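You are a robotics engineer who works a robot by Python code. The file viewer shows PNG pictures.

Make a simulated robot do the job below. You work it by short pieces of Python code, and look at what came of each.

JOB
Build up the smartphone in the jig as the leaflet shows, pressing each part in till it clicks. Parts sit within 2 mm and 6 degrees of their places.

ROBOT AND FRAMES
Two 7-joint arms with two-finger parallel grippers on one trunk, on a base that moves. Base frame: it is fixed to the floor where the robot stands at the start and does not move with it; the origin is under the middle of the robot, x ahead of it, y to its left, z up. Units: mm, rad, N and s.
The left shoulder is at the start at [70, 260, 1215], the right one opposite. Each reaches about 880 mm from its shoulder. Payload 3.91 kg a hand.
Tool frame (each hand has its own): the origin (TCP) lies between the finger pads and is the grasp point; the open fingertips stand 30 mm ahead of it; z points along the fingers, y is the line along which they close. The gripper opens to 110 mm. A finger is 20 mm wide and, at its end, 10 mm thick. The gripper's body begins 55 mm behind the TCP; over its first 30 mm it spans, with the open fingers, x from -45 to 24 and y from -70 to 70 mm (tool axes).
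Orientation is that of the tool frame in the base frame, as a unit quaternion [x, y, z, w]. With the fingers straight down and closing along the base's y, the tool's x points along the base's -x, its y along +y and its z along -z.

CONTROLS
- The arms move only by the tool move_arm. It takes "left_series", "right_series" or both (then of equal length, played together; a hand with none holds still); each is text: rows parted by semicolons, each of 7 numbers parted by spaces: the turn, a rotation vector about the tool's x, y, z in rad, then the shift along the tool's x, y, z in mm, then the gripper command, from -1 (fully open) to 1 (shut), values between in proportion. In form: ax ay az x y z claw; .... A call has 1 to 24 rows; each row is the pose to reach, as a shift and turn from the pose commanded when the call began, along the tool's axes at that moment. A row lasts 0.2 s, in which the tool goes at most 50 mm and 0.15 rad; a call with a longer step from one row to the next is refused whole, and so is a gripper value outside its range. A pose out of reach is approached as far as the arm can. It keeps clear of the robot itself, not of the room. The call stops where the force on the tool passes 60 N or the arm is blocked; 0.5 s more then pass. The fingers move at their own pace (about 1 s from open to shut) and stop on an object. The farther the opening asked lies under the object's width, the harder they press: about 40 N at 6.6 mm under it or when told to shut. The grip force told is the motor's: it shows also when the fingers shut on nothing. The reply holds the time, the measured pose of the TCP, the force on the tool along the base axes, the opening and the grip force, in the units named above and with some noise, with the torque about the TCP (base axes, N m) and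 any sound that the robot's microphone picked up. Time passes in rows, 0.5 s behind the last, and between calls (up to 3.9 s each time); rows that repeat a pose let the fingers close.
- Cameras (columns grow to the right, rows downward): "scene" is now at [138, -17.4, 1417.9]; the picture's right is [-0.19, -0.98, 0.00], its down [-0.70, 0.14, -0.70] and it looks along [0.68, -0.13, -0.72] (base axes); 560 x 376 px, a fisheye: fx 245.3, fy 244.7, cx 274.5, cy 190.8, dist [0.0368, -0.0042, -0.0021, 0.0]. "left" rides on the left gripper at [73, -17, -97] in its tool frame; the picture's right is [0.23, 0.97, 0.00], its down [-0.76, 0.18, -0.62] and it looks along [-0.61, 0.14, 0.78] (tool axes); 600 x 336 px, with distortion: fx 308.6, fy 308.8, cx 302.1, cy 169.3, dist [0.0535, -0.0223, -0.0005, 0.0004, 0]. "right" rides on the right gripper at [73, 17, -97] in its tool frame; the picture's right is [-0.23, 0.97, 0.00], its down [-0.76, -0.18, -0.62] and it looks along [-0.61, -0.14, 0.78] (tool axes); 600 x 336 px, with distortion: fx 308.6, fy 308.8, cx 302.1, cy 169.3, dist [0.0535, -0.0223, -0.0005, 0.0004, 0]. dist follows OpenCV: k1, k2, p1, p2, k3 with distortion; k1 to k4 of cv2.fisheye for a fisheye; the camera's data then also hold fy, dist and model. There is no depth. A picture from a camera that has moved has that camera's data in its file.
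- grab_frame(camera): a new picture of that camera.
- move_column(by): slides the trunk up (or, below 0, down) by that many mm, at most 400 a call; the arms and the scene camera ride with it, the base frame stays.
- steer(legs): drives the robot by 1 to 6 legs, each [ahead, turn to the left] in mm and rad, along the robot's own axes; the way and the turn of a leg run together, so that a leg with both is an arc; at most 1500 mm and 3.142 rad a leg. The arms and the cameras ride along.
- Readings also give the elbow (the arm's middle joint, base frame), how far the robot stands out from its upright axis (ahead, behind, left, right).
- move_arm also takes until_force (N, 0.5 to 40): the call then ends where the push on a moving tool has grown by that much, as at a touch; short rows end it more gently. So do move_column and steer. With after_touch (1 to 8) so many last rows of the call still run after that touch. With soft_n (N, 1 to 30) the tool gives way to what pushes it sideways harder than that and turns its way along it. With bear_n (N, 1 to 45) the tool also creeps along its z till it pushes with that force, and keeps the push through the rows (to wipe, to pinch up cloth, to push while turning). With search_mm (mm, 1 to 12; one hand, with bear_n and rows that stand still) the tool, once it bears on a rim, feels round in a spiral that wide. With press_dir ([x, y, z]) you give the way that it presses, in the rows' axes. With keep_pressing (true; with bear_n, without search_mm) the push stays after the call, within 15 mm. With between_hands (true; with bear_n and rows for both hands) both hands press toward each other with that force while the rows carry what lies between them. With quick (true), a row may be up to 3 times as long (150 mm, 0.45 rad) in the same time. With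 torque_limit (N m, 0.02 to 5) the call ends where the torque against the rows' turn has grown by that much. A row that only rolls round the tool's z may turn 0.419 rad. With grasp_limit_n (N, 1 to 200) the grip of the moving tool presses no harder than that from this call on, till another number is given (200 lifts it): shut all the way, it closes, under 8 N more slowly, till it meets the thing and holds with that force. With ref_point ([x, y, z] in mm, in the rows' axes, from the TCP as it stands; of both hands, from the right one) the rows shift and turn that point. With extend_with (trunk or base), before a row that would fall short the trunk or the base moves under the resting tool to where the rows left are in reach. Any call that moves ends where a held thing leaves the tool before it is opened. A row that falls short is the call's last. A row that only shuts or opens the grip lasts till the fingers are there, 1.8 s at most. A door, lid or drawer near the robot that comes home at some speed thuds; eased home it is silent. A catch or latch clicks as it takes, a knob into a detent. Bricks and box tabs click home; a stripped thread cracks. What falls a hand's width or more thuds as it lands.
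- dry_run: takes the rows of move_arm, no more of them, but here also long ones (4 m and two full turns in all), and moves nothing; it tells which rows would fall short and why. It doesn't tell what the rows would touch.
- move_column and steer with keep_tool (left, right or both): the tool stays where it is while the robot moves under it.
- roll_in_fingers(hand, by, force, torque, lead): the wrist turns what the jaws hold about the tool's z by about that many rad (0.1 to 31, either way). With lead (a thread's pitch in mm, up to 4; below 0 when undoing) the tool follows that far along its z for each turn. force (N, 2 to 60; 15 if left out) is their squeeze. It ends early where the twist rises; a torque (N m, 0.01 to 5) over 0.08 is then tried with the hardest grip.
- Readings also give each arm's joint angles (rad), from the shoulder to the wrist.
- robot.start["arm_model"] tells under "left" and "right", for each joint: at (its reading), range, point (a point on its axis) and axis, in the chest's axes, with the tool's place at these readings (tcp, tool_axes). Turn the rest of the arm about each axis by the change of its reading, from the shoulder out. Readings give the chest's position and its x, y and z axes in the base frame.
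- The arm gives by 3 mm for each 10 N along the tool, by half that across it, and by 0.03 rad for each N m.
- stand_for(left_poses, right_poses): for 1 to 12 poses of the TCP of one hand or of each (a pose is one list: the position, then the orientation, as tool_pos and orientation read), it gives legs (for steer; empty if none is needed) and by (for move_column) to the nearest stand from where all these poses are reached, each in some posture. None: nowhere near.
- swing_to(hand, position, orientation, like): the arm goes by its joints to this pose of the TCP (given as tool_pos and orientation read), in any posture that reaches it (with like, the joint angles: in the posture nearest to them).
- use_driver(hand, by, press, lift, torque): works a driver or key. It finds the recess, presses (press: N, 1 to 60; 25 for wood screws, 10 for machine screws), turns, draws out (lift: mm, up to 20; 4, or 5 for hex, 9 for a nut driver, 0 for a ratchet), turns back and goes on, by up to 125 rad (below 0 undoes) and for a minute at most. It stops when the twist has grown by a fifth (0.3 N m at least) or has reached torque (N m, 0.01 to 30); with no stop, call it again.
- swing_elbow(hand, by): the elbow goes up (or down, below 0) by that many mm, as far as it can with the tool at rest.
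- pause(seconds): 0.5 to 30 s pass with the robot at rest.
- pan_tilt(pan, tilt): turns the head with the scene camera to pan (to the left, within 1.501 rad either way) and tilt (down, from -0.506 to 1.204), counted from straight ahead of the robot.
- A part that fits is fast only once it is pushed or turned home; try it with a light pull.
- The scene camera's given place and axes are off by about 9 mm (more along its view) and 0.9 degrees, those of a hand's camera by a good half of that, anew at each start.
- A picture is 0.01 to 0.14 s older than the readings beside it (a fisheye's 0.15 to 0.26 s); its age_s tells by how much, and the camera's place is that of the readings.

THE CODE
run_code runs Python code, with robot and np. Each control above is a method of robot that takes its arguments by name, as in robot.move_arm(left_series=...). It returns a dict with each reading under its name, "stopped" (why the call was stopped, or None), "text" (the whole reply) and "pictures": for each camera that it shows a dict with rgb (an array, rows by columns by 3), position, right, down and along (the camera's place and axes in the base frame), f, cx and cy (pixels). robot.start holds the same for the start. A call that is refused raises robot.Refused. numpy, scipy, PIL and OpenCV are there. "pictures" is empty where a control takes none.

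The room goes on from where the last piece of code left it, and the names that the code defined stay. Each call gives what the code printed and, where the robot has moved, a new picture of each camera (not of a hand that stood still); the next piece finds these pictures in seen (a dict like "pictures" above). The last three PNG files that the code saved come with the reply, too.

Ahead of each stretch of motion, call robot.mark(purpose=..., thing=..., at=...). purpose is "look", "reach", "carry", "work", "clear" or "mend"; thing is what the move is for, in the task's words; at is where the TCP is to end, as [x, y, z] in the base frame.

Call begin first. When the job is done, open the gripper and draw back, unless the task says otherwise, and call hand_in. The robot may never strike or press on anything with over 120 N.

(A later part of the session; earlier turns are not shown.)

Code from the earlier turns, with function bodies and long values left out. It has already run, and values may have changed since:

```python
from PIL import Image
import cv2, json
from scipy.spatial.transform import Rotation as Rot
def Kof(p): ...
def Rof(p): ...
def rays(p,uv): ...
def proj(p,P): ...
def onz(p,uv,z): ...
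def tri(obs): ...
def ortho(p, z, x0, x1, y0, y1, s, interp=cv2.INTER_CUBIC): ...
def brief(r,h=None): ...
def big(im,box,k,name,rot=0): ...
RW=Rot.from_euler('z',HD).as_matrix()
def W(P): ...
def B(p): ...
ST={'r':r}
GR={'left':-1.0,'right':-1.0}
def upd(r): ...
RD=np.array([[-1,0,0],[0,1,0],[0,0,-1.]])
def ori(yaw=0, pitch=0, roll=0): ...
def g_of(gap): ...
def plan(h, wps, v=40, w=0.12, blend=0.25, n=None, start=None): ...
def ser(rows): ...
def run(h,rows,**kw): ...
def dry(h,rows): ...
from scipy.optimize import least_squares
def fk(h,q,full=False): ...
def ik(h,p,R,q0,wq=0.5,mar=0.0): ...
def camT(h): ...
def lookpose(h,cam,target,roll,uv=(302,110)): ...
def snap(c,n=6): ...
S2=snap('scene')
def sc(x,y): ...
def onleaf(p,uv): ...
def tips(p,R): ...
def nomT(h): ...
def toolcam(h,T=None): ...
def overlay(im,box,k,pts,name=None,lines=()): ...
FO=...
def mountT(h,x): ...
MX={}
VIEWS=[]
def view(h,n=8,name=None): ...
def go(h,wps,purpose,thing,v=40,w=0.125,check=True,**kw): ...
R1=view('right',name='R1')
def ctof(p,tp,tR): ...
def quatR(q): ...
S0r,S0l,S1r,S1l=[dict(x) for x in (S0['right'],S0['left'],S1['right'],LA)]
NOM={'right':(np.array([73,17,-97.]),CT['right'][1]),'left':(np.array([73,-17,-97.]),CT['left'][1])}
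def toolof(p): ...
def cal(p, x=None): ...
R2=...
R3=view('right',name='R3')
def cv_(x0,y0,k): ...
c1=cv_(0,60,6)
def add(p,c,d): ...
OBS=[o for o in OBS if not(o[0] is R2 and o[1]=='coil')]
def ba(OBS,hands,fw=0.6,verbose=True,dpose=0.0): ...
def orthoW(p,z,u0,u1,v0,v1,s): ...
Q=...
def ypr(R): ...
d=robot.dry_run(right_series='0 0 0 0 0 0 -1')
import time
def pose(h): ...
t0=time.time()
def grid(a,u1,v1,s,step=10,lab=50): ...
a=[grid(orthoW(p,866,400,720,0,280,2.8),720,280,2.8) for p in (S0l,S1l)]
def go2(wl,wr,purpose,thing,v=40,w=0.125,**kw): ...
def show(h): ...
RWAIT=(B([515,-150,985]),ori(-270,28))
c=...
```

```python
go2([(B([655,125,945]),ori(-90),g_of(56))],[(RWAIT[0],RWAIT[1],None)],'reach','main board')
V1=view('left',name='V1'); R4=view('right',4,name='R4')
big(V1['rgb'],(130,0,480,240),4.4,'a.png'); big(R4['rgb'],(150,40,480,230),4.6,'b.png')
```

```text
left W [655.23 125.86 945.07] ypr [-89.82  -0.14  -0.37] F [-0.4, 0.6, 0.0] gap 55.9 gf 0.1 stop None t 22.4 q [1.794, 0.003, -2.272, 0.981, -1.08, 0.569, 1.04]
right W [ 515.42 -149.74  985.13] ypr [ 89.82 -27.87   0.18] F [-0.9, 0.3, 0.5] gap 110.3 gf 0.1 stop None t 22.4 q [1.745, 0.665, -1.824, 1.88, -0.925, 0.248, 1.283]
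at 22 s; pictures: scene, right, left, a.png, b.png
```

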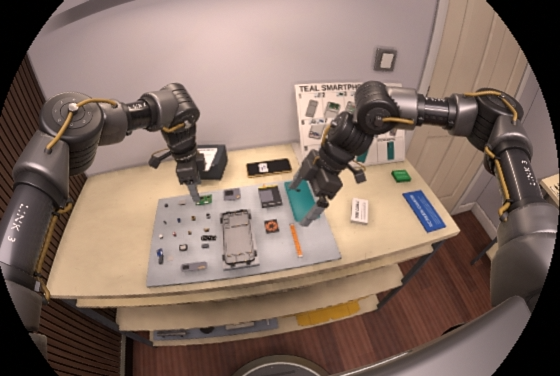

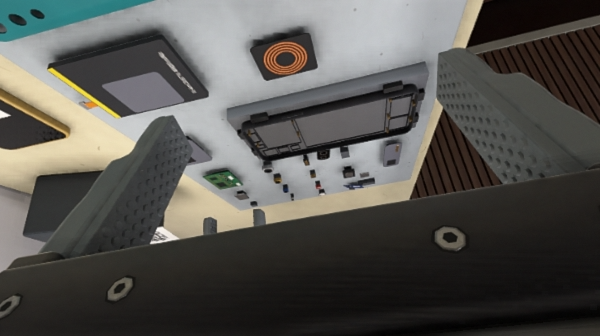

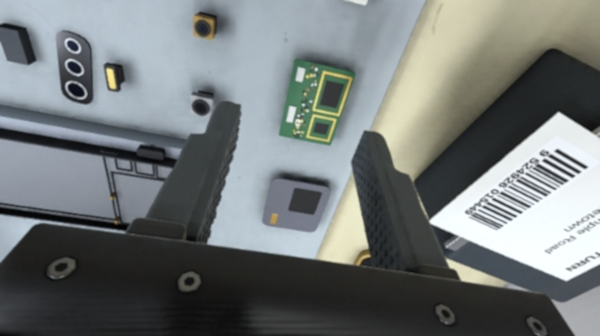

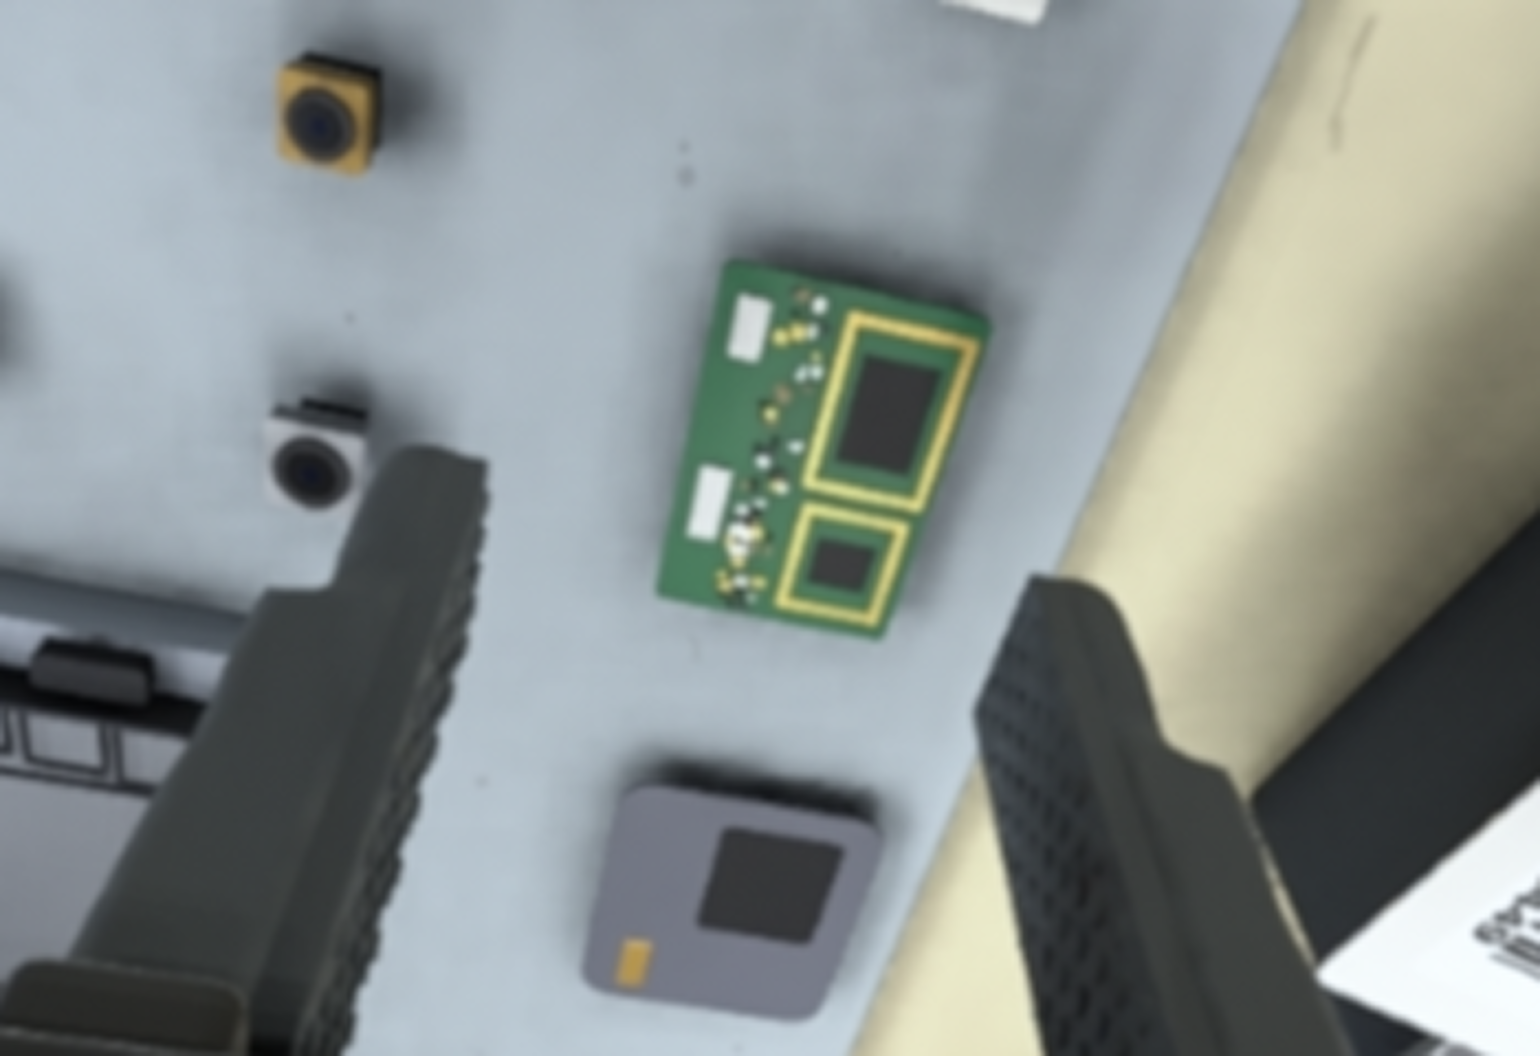

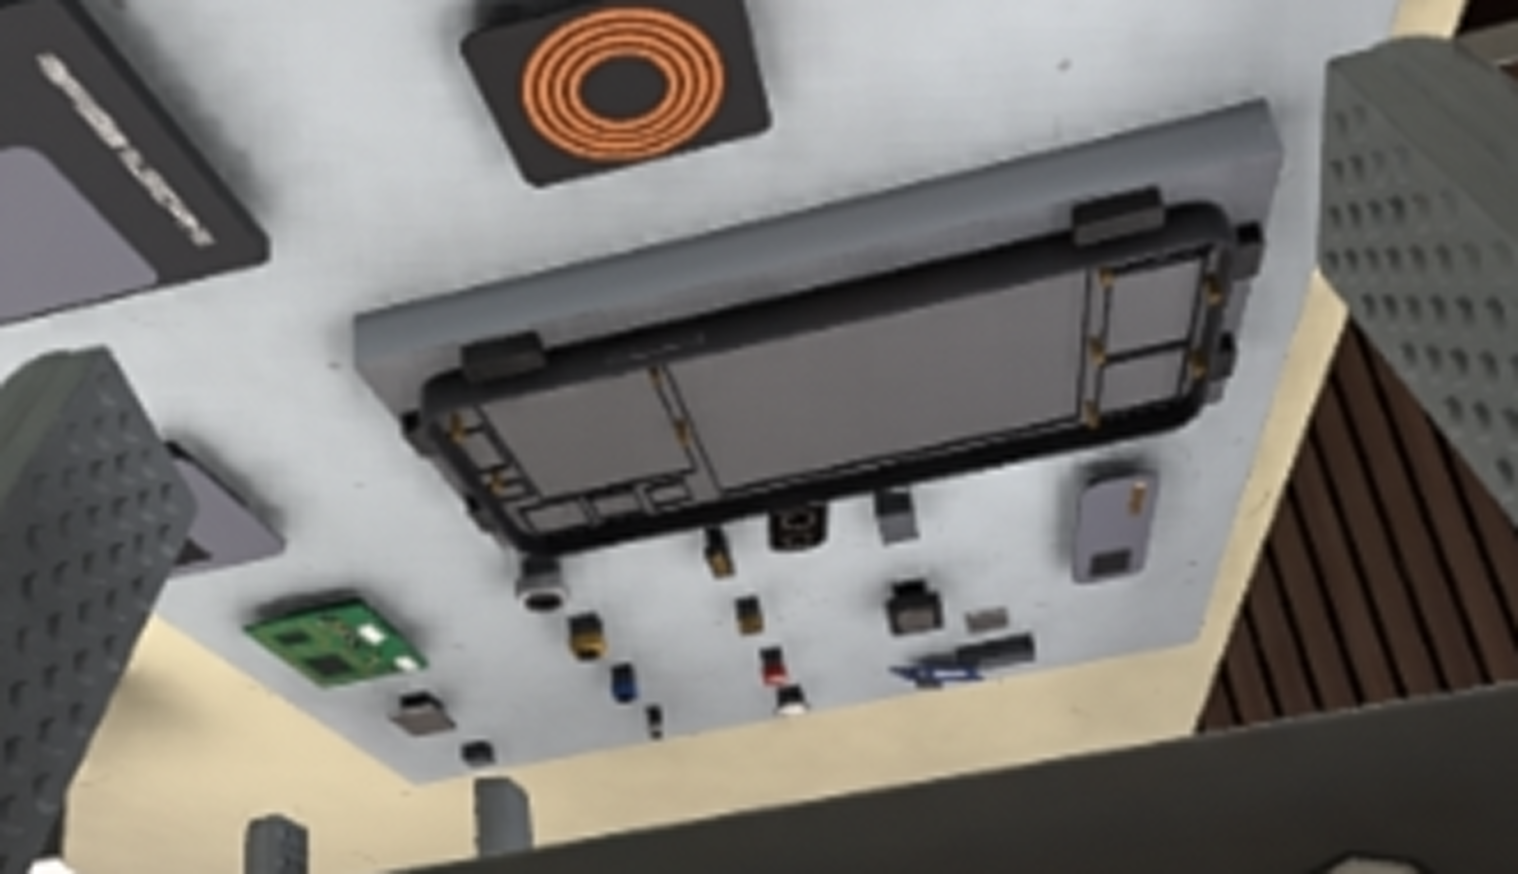

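```python
big(V1['rgb'],(0,10,230,240),6,'a.png')
big(V1['rgb'],(210,85,400,215),8,'b.png')
```

```text
at 22 s; pictures: a.png, b.png
```

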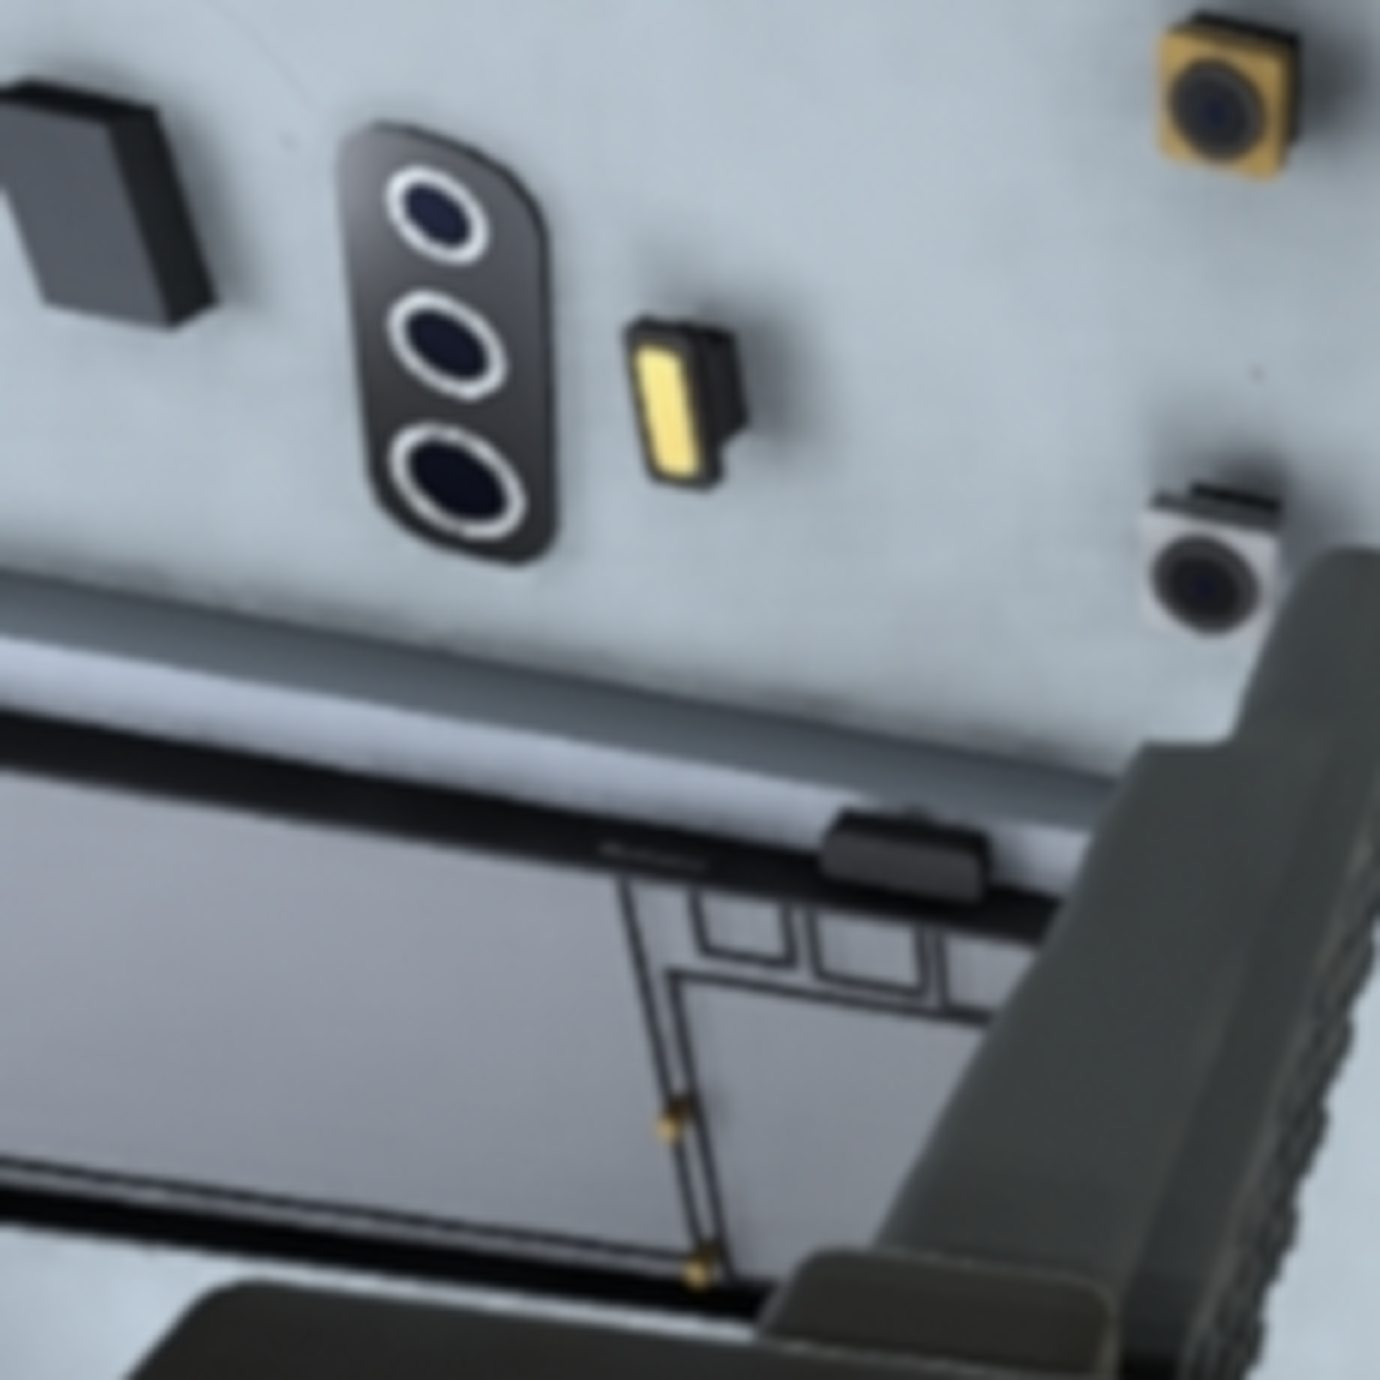

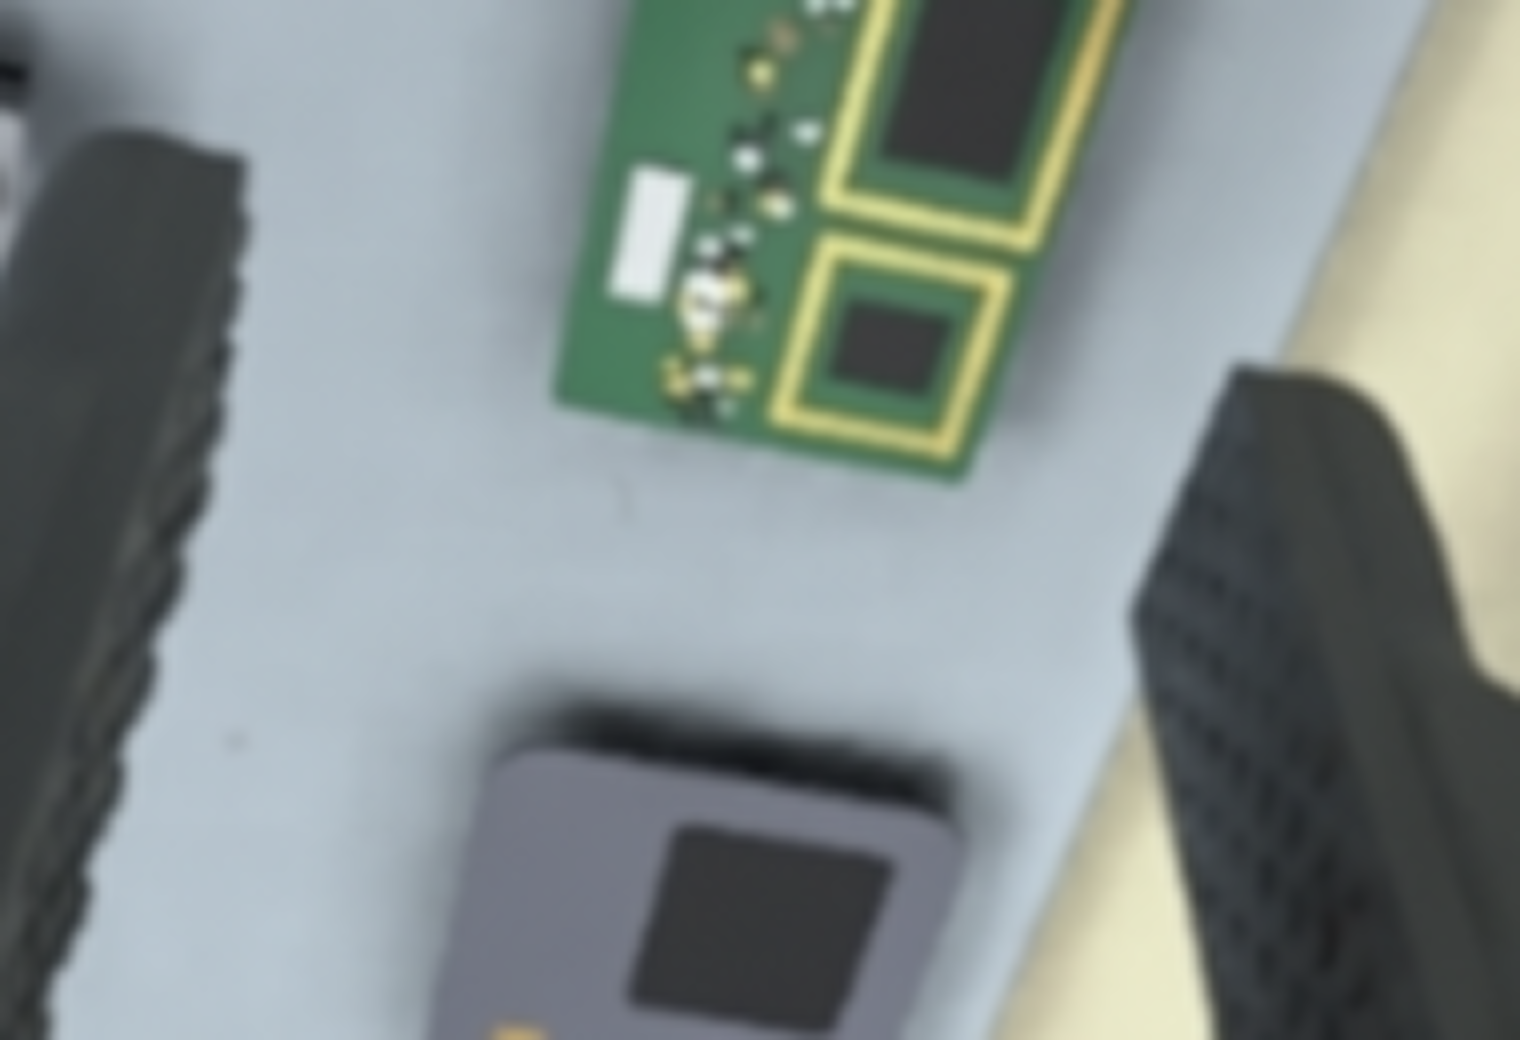

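```python
c4=cv_(150,40,4.6); d1=cv_(130,0,4.4); d2=cv_(0,10,6); d3=cv_(140,0,5); d4=cv_(210,85,8)
add(R4,c4,dict(jNR=(1283,152),jFR=(357,362),s3=(683,433),s4=(657,381),s5=(1092,418),s6=(1097,355),s7=(1105,281),s8=(1198,366),s9=(1214,298),s1=(497,488),s2=(458,432),tFL=(722,494),tNL=(1079,418),bNL=(694,468),bFL=(541,503),coil=(623,86),mNR=(358,597),mFR=(246,629),mFL=(323,688),mNL=(428,665),camA=(543,600),bz2=(797,520)))
add(V1,d1,dict(mNL=(724,263),mFL=(991,321),mFR=(883,640),mNR=(655,594),camB=(318,124),camA=(311,472),uNL=(731,826),uFL=(844,845),uFR=(810,943),uNR=(696,928),ug=(634,962)))
add(V1,d2,dict(bz1=(457,481),bz2=(447,345),bz3=(438,214),ear=(668,412),CNR=(706,954),CFR=(795,965),BNR=(820,980),BFR=(924,993),bNL=(671,973),s3=(669,1128),s4=(697,1273)))
add(S1l,d3,dict(mNL=(779,451),mFL=(751,584),mFR=(552,545),mNR=(571,407),camB=(852,259),camA=(647,211),uNL=(379,448),uFL=(374,529),uFR=(267,506),uNR=(268,425),ug=(211,376),s2=(120,19),s1=(247,51),jFL=(484,171)))
add(R1,c1,dict(bz3=(224,783),ear=(128,692)))
FO['left']+=[((9.1,-27.95,30),d4(246,157)),((9.1,27.95,30),d4(1233,362)),((-9.1,27.95,30),d4(1129,615))]
M,X=ba(OBS,['right','left'],fw=50)
M,X=ba(OBS,['right','left'],fw=0.8)
for k in X: print(k,X[k])
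```

```text
right [-14.92  -3.31   3.01] [0.57 0.06 1.  ] sd [0.2  0.12 0.42] [0.05 0.03 0.03]
 finger res [ 1.01 -4.43  0.   -4.71 -4.95 -4.87 -3.98 -6.12]
left [5.02 3.8  1.67] [-0.31 -0.83  0.14] sd [0.88 0.57 0.49] [0.13 0.12 0.1 ]
 finger res [-1.91  0.76 -1.3  -2.05 -4.44 -1.82 -3.01 -3.11 -1.57  0.02 -5.36 -1.64 -4.23 -2.96]
R2 23 mean [ 0.03 -0.05] sd [0.4  0.26]
R3 25 mean [-0.18  0.15] sd [0.32 0.35]
R1 25 mean [-0.09 -0.05] sd [0.27 0.35]
None 9 mean [-0.64 -0.04] sd [0.5  0.52]
R4 22 mean [ 0.85 -0.12] sd [0.58 0.42]
V1 22 mean [ 0. -0.] sd [0.22 0.19]
S1l 14 mean [-0.05 -0.  ] sd [0.28 0.32]
right [-14.59  -3.38   5.26] [0.48 0.07 0.99] sd [0.2  0.12 0.31] [0.05 0.03 0.03]
 finger res [-0.22 -1.84 -0.92 -1.98 -2.76 -2.71 -2.01 -3.64]
left [3.37 1.88 3.83] [-0.09 -0.47  0.1 ] sd [0.32 0.32 0.3 ] [0.06 0.08 0.06]
 finger res [-1.14  1.36 -0.82 -0.77 -0.11 -0.05  0.68 -1.    0.41  1.   -1.64 -0.09 -1.09 -1.01]
R2 23 mean [ 0.1  -0.01] sd [0.39 0.24]
R3 25 mean [-0.15  0.27] sd [0.28 0.35]
R1 25 mean [-0.15 -0.04] sd [0.33 0.4 ]
None 9 mean [-0.6   0.21] sd [0.51 0.48]
R4 22 mean [ 0.85 -0.44] sd [0.59 0.55]
V1 22 mean [0.05 0.01] sd [0.22 0.2 ]
S1l 14 mean [-0.07 -0.03] sd [0.29 0.33]
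BFL [569.89  56.06 874.  ]
BFR [569.66  44.63 873.48]
BNL [558.33  56.16 874.69]
BNR [558.29  44.64 874.  ]
CFL [555.77  55.23 873.39]
CFR [555.44  45.49 873.31]
CNL [545.81  55.3  873.74]
CNR [546.    45.49 873.96]
aFR [585.99  43.58 873.21]
aNL [571.62  57.78 874.24]
aNR [571.79  43.54 873.64]
bFL [579.98  40.54 875.61]
bNL [542.31  41.35 874.22]
bNR [541.87 -10.73 874.06]
bz1 [522.98  90.98 859.74]
bz2 [525.29 105.91 860.01]
bz3 [527.25 118.87 859.8 ]
camA [598.89 103.38 870.5 ]
camB [598.78 148.3  869.81]
coil [529.85 -71.48 867.63]
eNL [581.62  21.19 875.08]
ear [548.97 108.26 867.98]
fNL [581.32  37.3  873.91]
jFL [598.67  68.91 869.87]
jFR [598.7  -22.54 871.37]
jNR [419.75 -22.28 874.08]
mFL [683.11 142.77 865.95]
mFR [683.22  92.3  866.31]
mNL [647.85 142.18 865.5 ]
mNR [648.16  91.38 864.42]
s1 [584.98  23.2  879.31]
s2 [584.94  -0.66 878.93]
s3 [540.87  20.34 878.16]
s4 [540.98  -5.56 878.79]
s5 [451.7   50.73 878.84]
s6 [451.59  23.15 879.49]
s7 [451.6   -6.02 881.52]
s8 [429.74  38.28 879.11]
s9 [430.     9.15 881.36]
tFL [538.74  55.19 873.36]
tFR [538.67  -8.44 873.43]
tNL [454.24  52.76 877.25]
uFL [688.87  49.25 865.79]
uFR [689.36  23.37 864.99]
uNL [668.68  48.9  865.29]
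uNR [667.77  23.82 866.32]
ug [658.6   11.12 865.49]
at 22 s; pictures: none, as the robot has not moved
```

```python
def calc(p,x=None,d=None):
    o=cal(p,x); d=p.get('d') if d is None else d
    if d is not None:
        P=W(toolof(p)[0]); dR=Rot.from_rotvec(d[3:]).as_matrix()
        o['position']=P+dR@(o['position']-P)+d[:3]; o['right'],o['down'],o['along']=(dR@Rof(o)).T
    return o
FLOOR=lambda k:(len(k)==3 and k[0] in 'baBCtfe' and k[1] in 'FN' and k[2] in 'LR')
def groupz(k):
    if FLOOR(k): return 'floor'
    if k[0]=='s' and k[1:].isdigit(): return 'stud'
    if k[0]=='m' and len(k)==3: return 'mb'
    if k[0]=='u': return 'u'
    if k[0]=='j': return 'j'
    if k[:2]=='bz': return 'bz'
from scipy.sparse import lil_matrix
def ba2(OBS,hands=('right','left'),fw=0.6,sp=0.5,sa=0.002,verbose=True):
    from collections import Counter
    cnt=Counter(k for p,k,u in OBS); ob=[o for o in OBS if cnt[o[1]]>1]; names=sorted({o[1] for o in ob})
    X0=np.array([tri([(cal(p),u) for p,k,u in ob if k==n])[0] for n in names]); vs=[]
    for p,k,u in ob:
        if not any(p is q for q in vs): vs.append(p)
    grp=[(q,[names.index(k) for p,k,u in ob if p is q],np.array([u for p,k,u in ob if p is q])) for q in vs]
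    gz={}
    for i,n in enumerate(names):
        if groupz(n): gz.setdefault(groupz(n),[]).append(i)
    nh=len(hands); nv=len(vs)
    def unp(x): return {h:x[6*i:6*i+6] for i,h in enumerate(hands)},x[6*nh:6*(nh+nv)].reshape(-1,6),x[6*(nh+nv):].reshape(-1,3)
    def fres(h,m):
        t,Rc=NOM[h]; p=toolcam(h,(t+m[:3],Rc@Rot.from_rotvec(m[3:]).as_matrix())); return (proj(p,[a for a,b in FO[h]])-np.array([b for a,b in FO[h]])).ravel()
    def f(x):
        M,D,X=unp(x); res=[]
        for (q,idx,uv),d in zip(grp,D): res+=[(proj(calc(q,M[q['hand']],d),X[idx])-uv).ravel()/0.3,d[:3]/sp,d[3:]/sa]
        for h in hands: res+=[fres(h,M[h])/fw,M[h][:3]/7,M[h][3:]/0.012]
        for g in gz.values(): res.append((X[g,2]-X[g,2].mean())/0.08)
        return np.concatenate(res)
    s=least_squares(f,np.r_[np.concatenate([MX[h] for h in hands]),np.zeros(6*nv),X0.ravel()],x_scale='jac',loss='soft_l1',f_scale=2.5,max_nfev=25)
    M,D,Xa=unp(s.x); X=dict(zip(names,Xa))
    sd=np.sqrt(np.diag(np.linalg.inv(s.jac.T@s.jac)))
    if verbose:
        print('cost',s.cost)
        for i,h in enumerate(hands): print(h,M[h][:3],np.degrees(M[h][3:]),'sd',sd[6*i:6*i+3],np.degrees(sd[6*i+3:6*i+6]),'\n  fing',fres(h,M[h]))
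        for (q,idx,uv),d in zip(grp,D):
            e=proj(calc(q,M[q['hand']],d),Xa[idx])-uv; print(q.get('name'),len(e),'sd',e.std(0),'d',d[:3],np.degrees(d[3:]))
        print({g:round(Xa[i,2].mean(),2) for g,i in gz.items()})
    return M,X,vs,D
M,X,vs,D=ba2(OBS)
for k in X: print(k,X[k],end='; ')
```

```text
cost 169.49955462277634
right [-12.8   -3.74   7.08] [-0.04  0.2   0.7 ] sd [0.29 0.3  0.29] [0.1  0.1  0.09] 
  fing [ 0.49 -0.04 -0.27 -0.3  -0.03  0.8   0.11 -0.33]
left [3.1  0.98 3.76] [-0.05 -0.21 -0.08] sd [0.39 0.43 0.34] [0.15 0.14 0.1 ] 
  fing [-0.29  0.83 -0.26 -1.23  0.33  0.4   0.95 -0.65  1.3   0.77 -0.96  0.17 -0.63 -0.81]
R2 23 sd [0.25 0.24] d [-0.58  0.1  -0.19] [-0.06  0.04 -0.06]
R3 25 sd [0.3  0.28] d [0.53 0.06 0.64] [ 0.13 -0.12  0.19]
R1 25 sd [0.29 0.37] d [ 0.27  0.33 -0.14] [ 0.06 -0.03 -0.13]
None 9 sd [0.33 0.29] d [-0.08  0.2  -0.1 ] [-0.02  0.05 -0.07]
R4 22 sd [0.35 0.66] d [-0.37 -0.82 -0.37] [-0.1   0.03  0.2 ]
V1 22 sd [0.17 0.21] d [-0.04  0.22  0.53] [-0.04 -0.    0.  ]
S1l 14 sd [0.21 0.3 ] d [ 0.25 -0.22 -0.28] [ 0.    0.01 -0.04]
{'floor': np.float64(874.71), 'bz': np.float64(860.92), 'j': np.float64(870.78), 'mb': np.float64(866.44), 'stud': np.float64(879.05), 'u': np.float64(866.27)}
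BFL [570.15  55.97 874.74]; BFR [570.01  44.51 874.64]; BNL [558.53  56.44 874.79]; BNR [558.64  44.59 874.73]; CFL [556.23  54.86 874.69]; CFR [555.94  45.36 874.61]; CNL [546.27  55.08 874.72]; CNR [546.46  45.46 874.73]; aFR [586.24  43.26 874.68]; aNL [571.76  57.71 874.73]; aNR [572.11  43.41 874.72]; bFL [579.71  41.29 874.75]; bNL [542.67  41.34 874.74]; bNR [542.7  -10.54 874.72]; bz1 [523.33  90.88 860.91]; bz2 [525.4  105.73 860.92]; bz3 [527.44 118.69 860.92]; camA [598.66 103.26 870.94]; camB [598.41 148.2  870.46]; coil [530.01 -71.33 866.64]; eNL [581.62  21.76 874.73]; ear [549.06 108.16 868.93]; fNL [581.56  37.23 874.71]; jFL [598.58  68.57 870.77]; jFR [598.81 -21.65 870.76]; jNR [420.32 -22.29 870.81]; mFL [682.62 143.11 866.46]; mFR [683.06  92.58 866.48]; mNL [647.38 142.42 866.44]; mNR [647.75  92.23 866.39]; s1 [585.05  23.6  879.09]; s2 [585.18  -0.29 879.04]; s3 [541.43  20.3  878.99]; s4 [541.58  -5.41 879.1 ]; s5 [452.15  49.57 879.02]; s6 [452.3   22.4  879.02]; s7 [452.46  -5.87 879.08]; s8 [430.32  37.23 879.03]; s9 [430.51   9.15 879.08]; tFL [539.18  54.81 874.67]; tFR [539.54  -8.36 874.68]; tNL [454.26  54.35 874.72]; uFL [688.96  49.63 866.27]; uFR [689.29  24.3  866.26]; uNL [668.66  49.47 866.26]; uNR [668.11  23.82 866.28]; ug [658.82  11.64 866.27];
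at 22 s; pictures: none, as the robot has not moved
```

```python
MX.update(M)
for q,d in zip(vs,D): q['d']=d
XM=dict(X)
go('left',[(B([665.2,139,915]),ori(-89.4),g_of(47)),(B([665.2,139,897]),None,None)],'reach','main board',v=20)
V2=view('left',name='V2'); big(V2['rgb'],(200,30,420,190),7,'a.png')
def rect(c,lu,lv,z,yaw=0):
    R=Rot.from_euler('z',yaw,degrees=True).as_matrix()
    return np.array([np.array([c[0],c[1],z])+R@np.array([a*lu/2,b*lv/2,0]) for a,b in((1,1),(1,-1),(-1,-1),(-1,1),(1,1))])
def fingers(p,gap=None):
    gap=p['gap'] if gap is None else gap; t=toolcam(p['hand'],(NOM[p['hand']][0]+MX[p['hand']][:3],NOM[p['hand']][1]@Rot.from_rotvec(MX[p['hand']][3:]).as_matrix()))
    return [proj(t,[[9.1,s*gap/2,20],[9.1,s*gap/2,30],[-9.1,s*gap/2,30],[-9.1,s*gap/2,20]]) for s in(-1,1)]
overlay(V2['rgb'],(200,30,420,190),7,[],'a.png',lines=[proj(calc(V2),rect((665.2,117.6),35.3,50.3,866.44,0.6))]+fingers(V2))
```

```text
left W [664.52 139.73 898.1 ] ypr [-89.4    0.36   0.2 ] F [-0.2, -0.5, 0.7] gap 46.9 gf 0.1 stop None t 23.8 q [1.669, 0.0, -2.236, 0.84, -1.107, 0.496, 0.937]
at 24 s; pictures: scene, left, a.png
```

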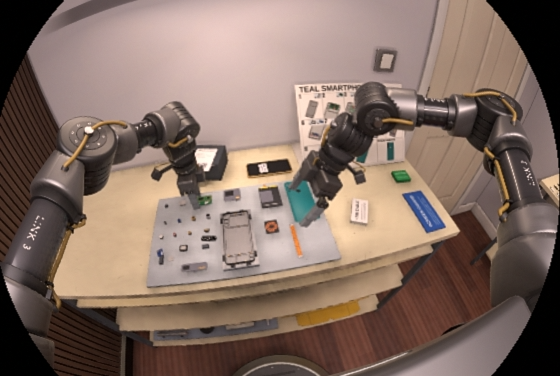

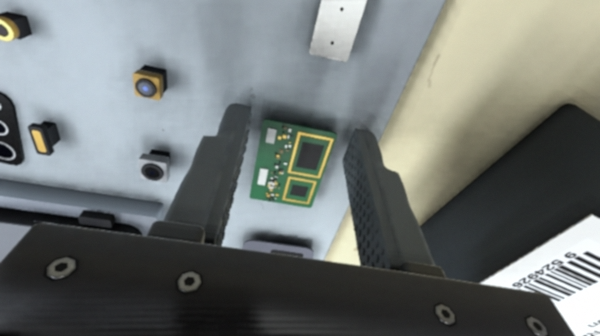

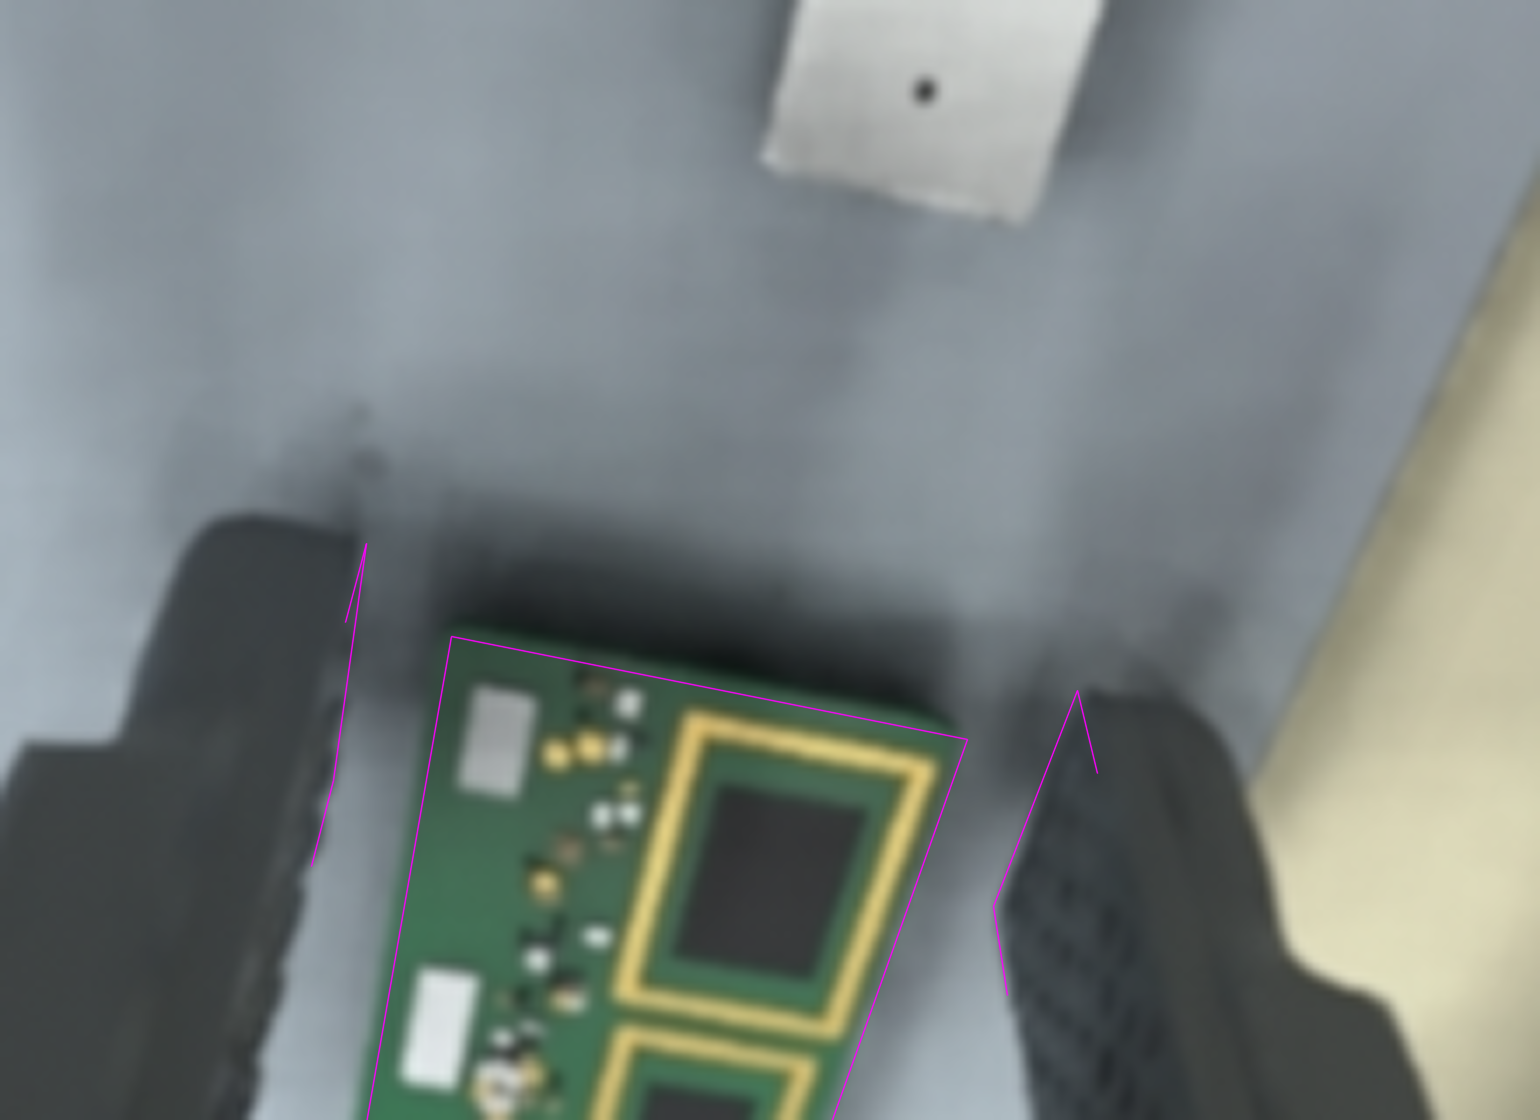

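```python
def relrows(h,dWs,g=None,dR=None):
    # rows from shifts given in bench axes
    P,R=pose(h); out=[]
    for i,d in enumerate(dWs):
        rv=np.zeros(3) if dR is None else R.T@RW@np.array(dR[i])
        gg=GR[h] if g is None else (g[i] if np.ndim(g) else g)
        out.append(np.r_[rv,R.T@RW@np.array(d,float),gg])
    return np.array(out)
def mark(purpose,thing,w): robot.mark(purpose=purpose,thing=thing,at=[float(x) for x in B(w)])
def touch(h,depth,step=0.6,f=2.5,first=0,lat=(0,0),**kw):
    zs=list(np.arange(first+step,depth+1e-6,step))[:23]
    if first: zs=[first]+zs
    r=run(h,relrows(h,[[lat[0],lat[1],-z] for z in zs]),until_force=f,**kw); show(h); return r
mark('reach','main board',[665.2,139,890])
r2=touch('left',13,lat=(0.3,-0.6)); print(r2['text'])
```

```text
left W [663.37 137.78 889.79] ypr [-89.53   0.3    0.22] F [0.3, 0.2, 1.5] gap 46.9 gf 0.3 stop stopped in row 16 (left hand): the force on the tool changed by as much as was asked; the commanded pose now lies on the row's line, as far along as the tool got t 27.6 q [1.651, -0.01, -2.243, 0.82, -1.1, 0.496, 0.934]
time_s: 27.6
left_tool_pos: [854.0, -118.3, 889.9]
left_orientation: [0.825, 0.566, 0.004, 0.001]
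left_wrist_force: [0.3, 0.2, 1.5]
left_moment: [0.02, 0.0, -0.04]
left_finger_gap: 46.9
left_grasp_force: 0.3
left_joint angles: [1.651, -0.01, -2.243, 0.82, -1.1, 0.496, 0.934]
left_elbow: [685.9, 51.5, 1226.9]
right_tool_pos: [606.1, -328.9, 984.2]
right_orientation: [-0.545, 0.803, 0.137, 0.2]
right_wrist_force: [0.0, -0.2, 0.3]
right_moment: [0.02, 0.01, 0.03]
right_finger_gap: 110.3
right_grasp_force: 0.0
right_joint angles: [1.742, 0.665, -1.824, 1.878, -0.923, 0.244, 1.281]
right_elbow: [367.3, -578.2, 1259.7]
left joints allow a turn about the tool's z of: [4.189, -2.443]
trunk travel left (down, up): [-724.0, 216.0]
robot x, y, heading: [183.2, -1.5, -0.378]
stands out: [722.0, 284.0, 329.0, 542.0]
chest position: [183.8, -0.4, 1214.0]
chest axes: [[0.9292, -0.3695, -0.0001], [0.3695, 0.9292, 0.0001], [0.0001, -0.0001, 1.0]]
head pan, tilt: [-0.195, 0.801]
stopped in row 16 (left hand): the force on the tool changed by as much as was asked; the commanded pose now lies on the row's line, as far along as the tool got
at 28 s; pictures: scene, left
```

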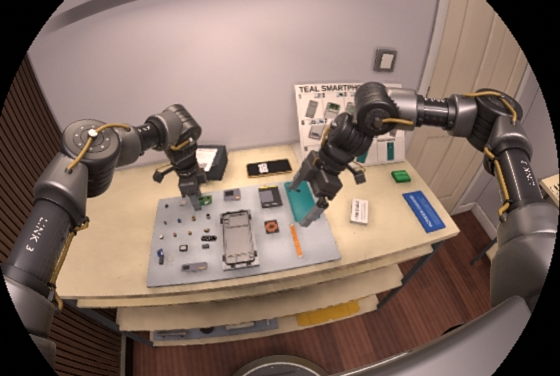

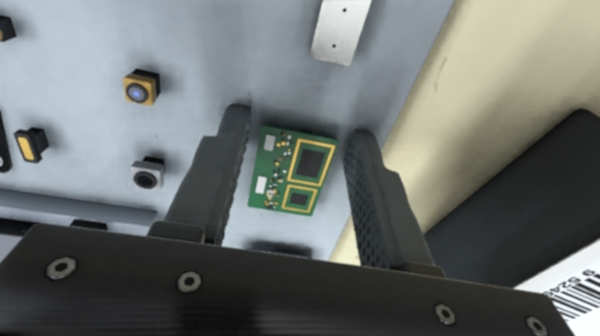

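```python
def orth(p,z,u0,u1,v0,v1,s,img=None):
    c=calc(p)
    if img is not None: c['rgb']=img
    return ortho(c,z,u0,u1,v0,v1,s)
def feat(a,s,sig=0.35,big_=2.5):
    g=a.astype(np.float32); g=np.log(g+12)
    return cv2.GaussianBlur(g,(0,0),sig*s)-cv2.GaussianBlur(g,(0,0),big_*s)
from scipy.ndimage import map_coordinates
def sample(p,P,img):
    uv=proj(p,P); return np.stack([map_coordinates(img[...,k],[uv[:,1],uv[:,0]],order=1,mode='nearest') for k in range(3)],1)
def imfeat(p,s1=0.7,s2=4):
    g=np.log(p.get('f32',p['rgb']).astype(np.float32)+12); return cv2.GaussianBlur(g,(0,0),s1)-cv2.GaussianBlur(g,(0,0),s2)
def match(ref,cur,c,lu,lv,z,yaw=0,guess=(0,0,0),z2=None,freez=False,step=0.35):
    # patch (centre c at height z in ref) -> its shift du,dv,dyaw(,dz) in cur
    a,b=np.meshgrid(np.arange(-lu/2,lu/2+.01,step),np.arange(-lv/2,lv/2+.01,step)); L=np.c_[a.ravel(),b.ravel(),np.zeros(a.size)]
    pts=lambda du,dv,dy,zz: L@Rot.from_euler('z',yaw+dy,degrees=True).as_matrix().T+[c[0]+du,c[1]+dv,zz]
    cr,cc=calc(ref),calc(cur); z2=z if z2 is None else z2; x=np.r_[guess,0.][:4 if freez else 3].astype(float)
    for s1,s2 in((2.0,8),(0.8,4)):
        A=sample(cr,pts(0,0,0,z),imfeat(ref,s1,s2)); A-=A.mean(0); A/=np.linalg.norm(A); I=imfeat(cur,s1,s2)
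        def f(x):
            Bm=sample(cc,pts(x[0],x[1],x[2],z2+(x[3] if freez else 0)),I); Bm-=Bm.mean(0); return (Bm/np.linalg.norm(Bm)-A).ravel()
        s=least_squares(f,x,diff_step=None,x_scale=1.0,method='lm'); x=s.x
    return x,1-s.cost
V3=view('left',name='V3')
for v in (V2,V3,S1l): print(v['name'],match(V1,v,(665.2,117.6),33,48,866.5,0.6),match(V1,v,(665.2,117.6),33,48,866.5,0.6,freez=True))
overlay(V3['rgb'],(210,80,400,230),7,[],'a.png',lines=[proj(calc(V3),rect((665.2,117.6),35.3,50.3,866.44,0.6))]+fingers(V3))
```

```text
V2 (array([-0.78,  0.41,  0.2 ]), np.float64(0.9657828177388138)) (array([-0.71, -0.01,  0.22, -0.56]), np.float64(0.967446860262211))
V3 (array([-2.28,  0.04,  0.07]), np.float64(0.9542085331955407)) (array([-2.15, -0.68,  0.11, -0.91]), np.float64(0.9593678738333687))
S1l (array([ 0.32,  0.03, -0.19]), np.float64(0.6906182789749962)) (array([ 0.42,  0.03, -0.18, -0.22]), np.float64(0.6906343448888781))
at 28 s; pictures: a.png
```

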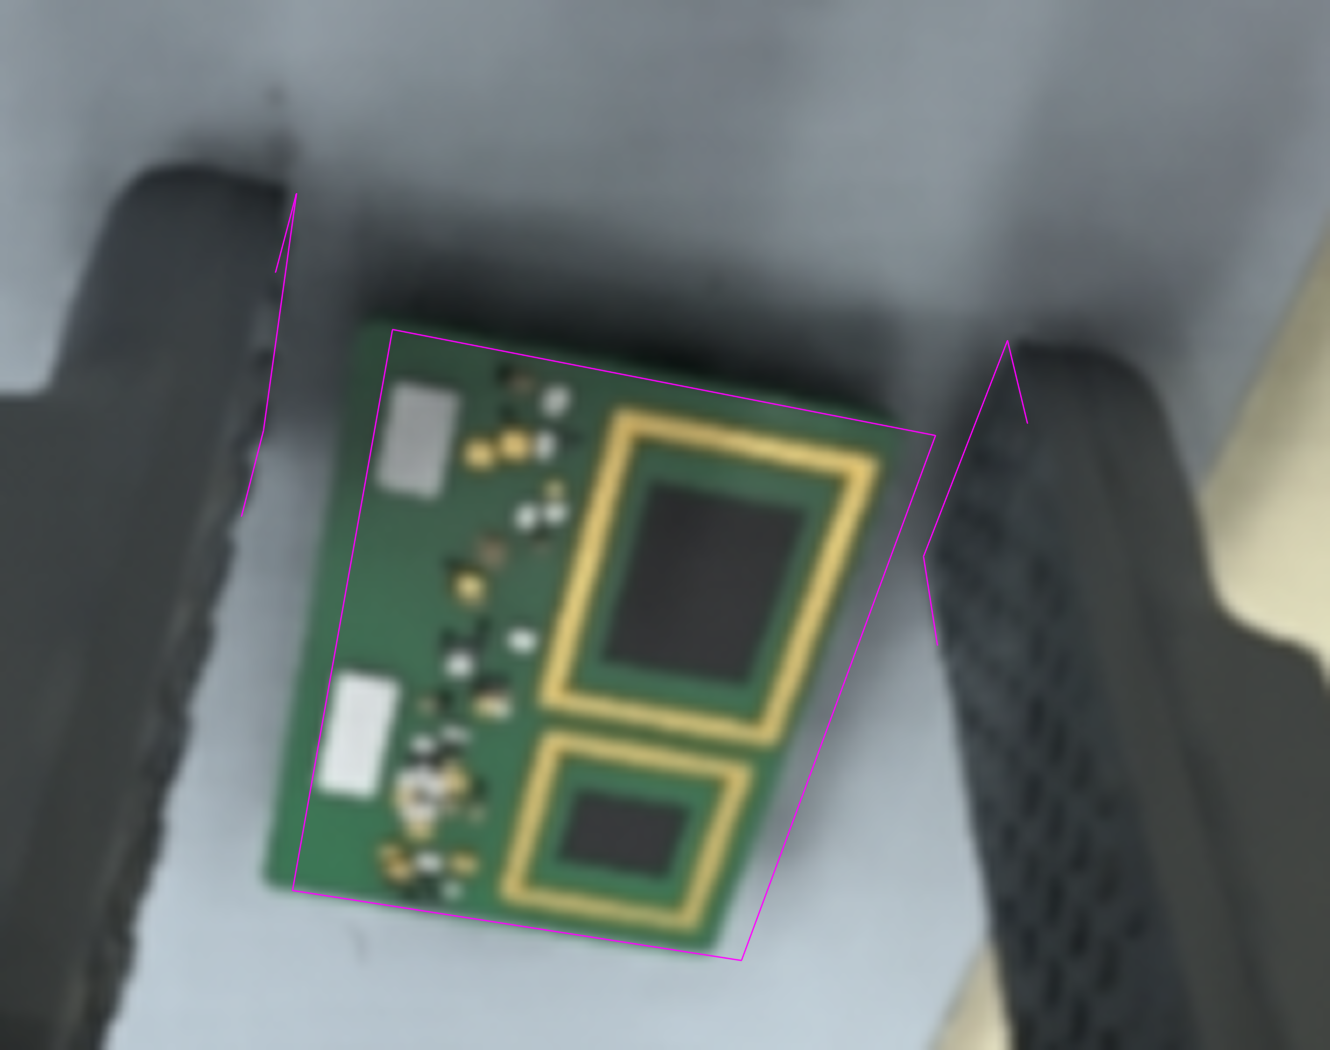

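```python
def oriW(y,p,r_): return RW@Rot.from_euler('ZYX',[y,p,r_],degrees=True).as_matrix()@RD
def readings(h):
    p=robot.grab_frame(camera=h)['pictures'][h]; p['hand']=h
    return [toolof(p),(np.array(ST[h+'_tool_pos'],float),quatR(ST[h+'_orientation']))]
EST={'left':dict(P=B([665.55,138.4,889.6]),R=oriW(-89.47,0.3,0.2),vp=0.3**2,vr=np.radians(0.1)**2)}
rs=readings('right'); EST['right']=dict(P=B([515.1,-150.2,984.7]),R=Rot.from_matrix([x[1] for x in rs]).mean().as_matrix(),vp=0.5**2,vr=np.radians(.1)**2)
print(W(rs[0][0]),W(rs[1][0]))
def pose(h): return EST[h]['P'].copy(),EST[h]['R'].copy()
HIST=[]
def advance(h,rows,r):
    e=EST[h]; row=rows[-1]; stopped=r['stopped']; along=None
    if stopped:
        import re
        m=re.search(r'row (\d+)',stopped); i=int(m.group(1))-1 if m else len(rows)-1
        a=rows[i-1] if i>0 else np.zeros(7); b=rows[i]; row=a+0*(b-a); along=e['R']@(b-a)[3:6]
    P=e['P']+e['R']@row[3:6]; R=e['R']@Rot.from_rotvec(row[:3]).as_matrix()
    L=np.linalg.norm(row[3:6]); A=np.linalg.norm(row[:3])
    vp=e['vp']+(0.05+0.002*min(L,200)+0.2*min(A,1.5))**2; vr=e['vr']+np.radians(0.01+0.0005*min(L,200)+0.06*min(A,1.5))**2
    rs=readings(h); Pm=np.mean([x[0] for x in rs],0); Rm=Rot.from_matrix([x[1] for x in rs]).mean().as_matrix()
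    if along is not None and np.linalg.norm(along)>1e-6:
        n=along/np.linalg.norm(along); s=np.linalg.norm(along)
        P=P-n*min(s*0.9,3); P=P+n*((Pm-P)@n)*(0.3 if s<1 else 0.8)
    inn=(Pm-P)@RW; ir=Rot.from_matrix(Rm@R.T).as_rotvec()
    k=vp/(vp+0.62**2); kr=vr/(vr+np.radians(0.11)**2)
    if np.linalg.norm(inn)>4: k=0.9; print('!! big innovation',inn)
    if np.linalg.norm(ir)>0.02: kr=0.9; print('!! big turn innovation',np.degrees(ir))
    e.update(P=P+k*(Pm-P),R=Rot.from_rotvec(kr*ir).as_matrix()@R,vp=vp*(1-k),vr=vr*(1-kr),inn=inn)
    HIST.append((h,r['time_s'],W(P),inn,np.degrees(ir@RW)))
def run(h,rows,**kw):
    r=robot.move_arm(**{h+'_series':ser(rows)},**kw); upd(r)
    if not r['stopped']: GR[h]=float(rows[-1][6])
    advance(h,rows,r)
    for ln in r['text'].split('\n'):
        if any(w in ln.lower() for w in('sound','click','heard','thud','microphone','felt','sank','snap')): print('>>',ln)
    return r
def show(h):
    p,R=pose(h); print(h,'W',W(p),'ypr',ypr(R),'inn',EST[h].get('inn'),'F',ST[h+'_wrist_force'],'gap',ST[h+'_finger_gap'],'gf',ST[h+'_grasp_force'],'t',ST['time_s'],'STOP '+ST['stopped'][:60] if ST['stopped'] else '')
def view(h,n=6,name=None):
    p=snap(h,n); p['hand']=h; P,R=pose(h); t,Rc=NOM[h]
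    p['rep']=toolof(p); p['position']=P+R@t; p['right'],p['down'],p['along']=(R@Rc).T
    p['gap']=ST[h+'_finger_gap']; p['name']=name; VIEWS.append(p); return p
mark('reach','main board',[665.2,139,894])
g0=GR['left']
run('left',relrows('left',[[-.2,.3,2.4],[-.3,.6,4.4],[-.3,.6,4.4],[-.3,.6,4.4]],g=[g0,g0,g0,1.0]),grasp_limit_n=10); show('left')
V4=view('left',name='V4'); print(match(V1,V4,(665.2,117.6),33,48,866.5,0.6,freez=True))
overlay(V4['rgb'],(210,80,400,230),7,[],'a.png',lines=[proj(calc(V4),rect((665.2,117.6),35.3,50.3,866.44,0.6))]+fingers(V4))
```

```text
[ 515.25 -149.61  985.19] [ 513.97 -148.71  984.2 ]
left W [665.31 138.92 894.11] ypr [-89.44   0.33   0.22] inn [ 0.31 -0.43  0.57] F [0.5, 0.0, -0.8] gap 35.2 gf 9.9 t 29.7 
(array([ 0.32, -0.42, -0.33, -0.42]), np.float64(0.9470462886997131))
at 30 s; pictures: scene, left, a.png
```

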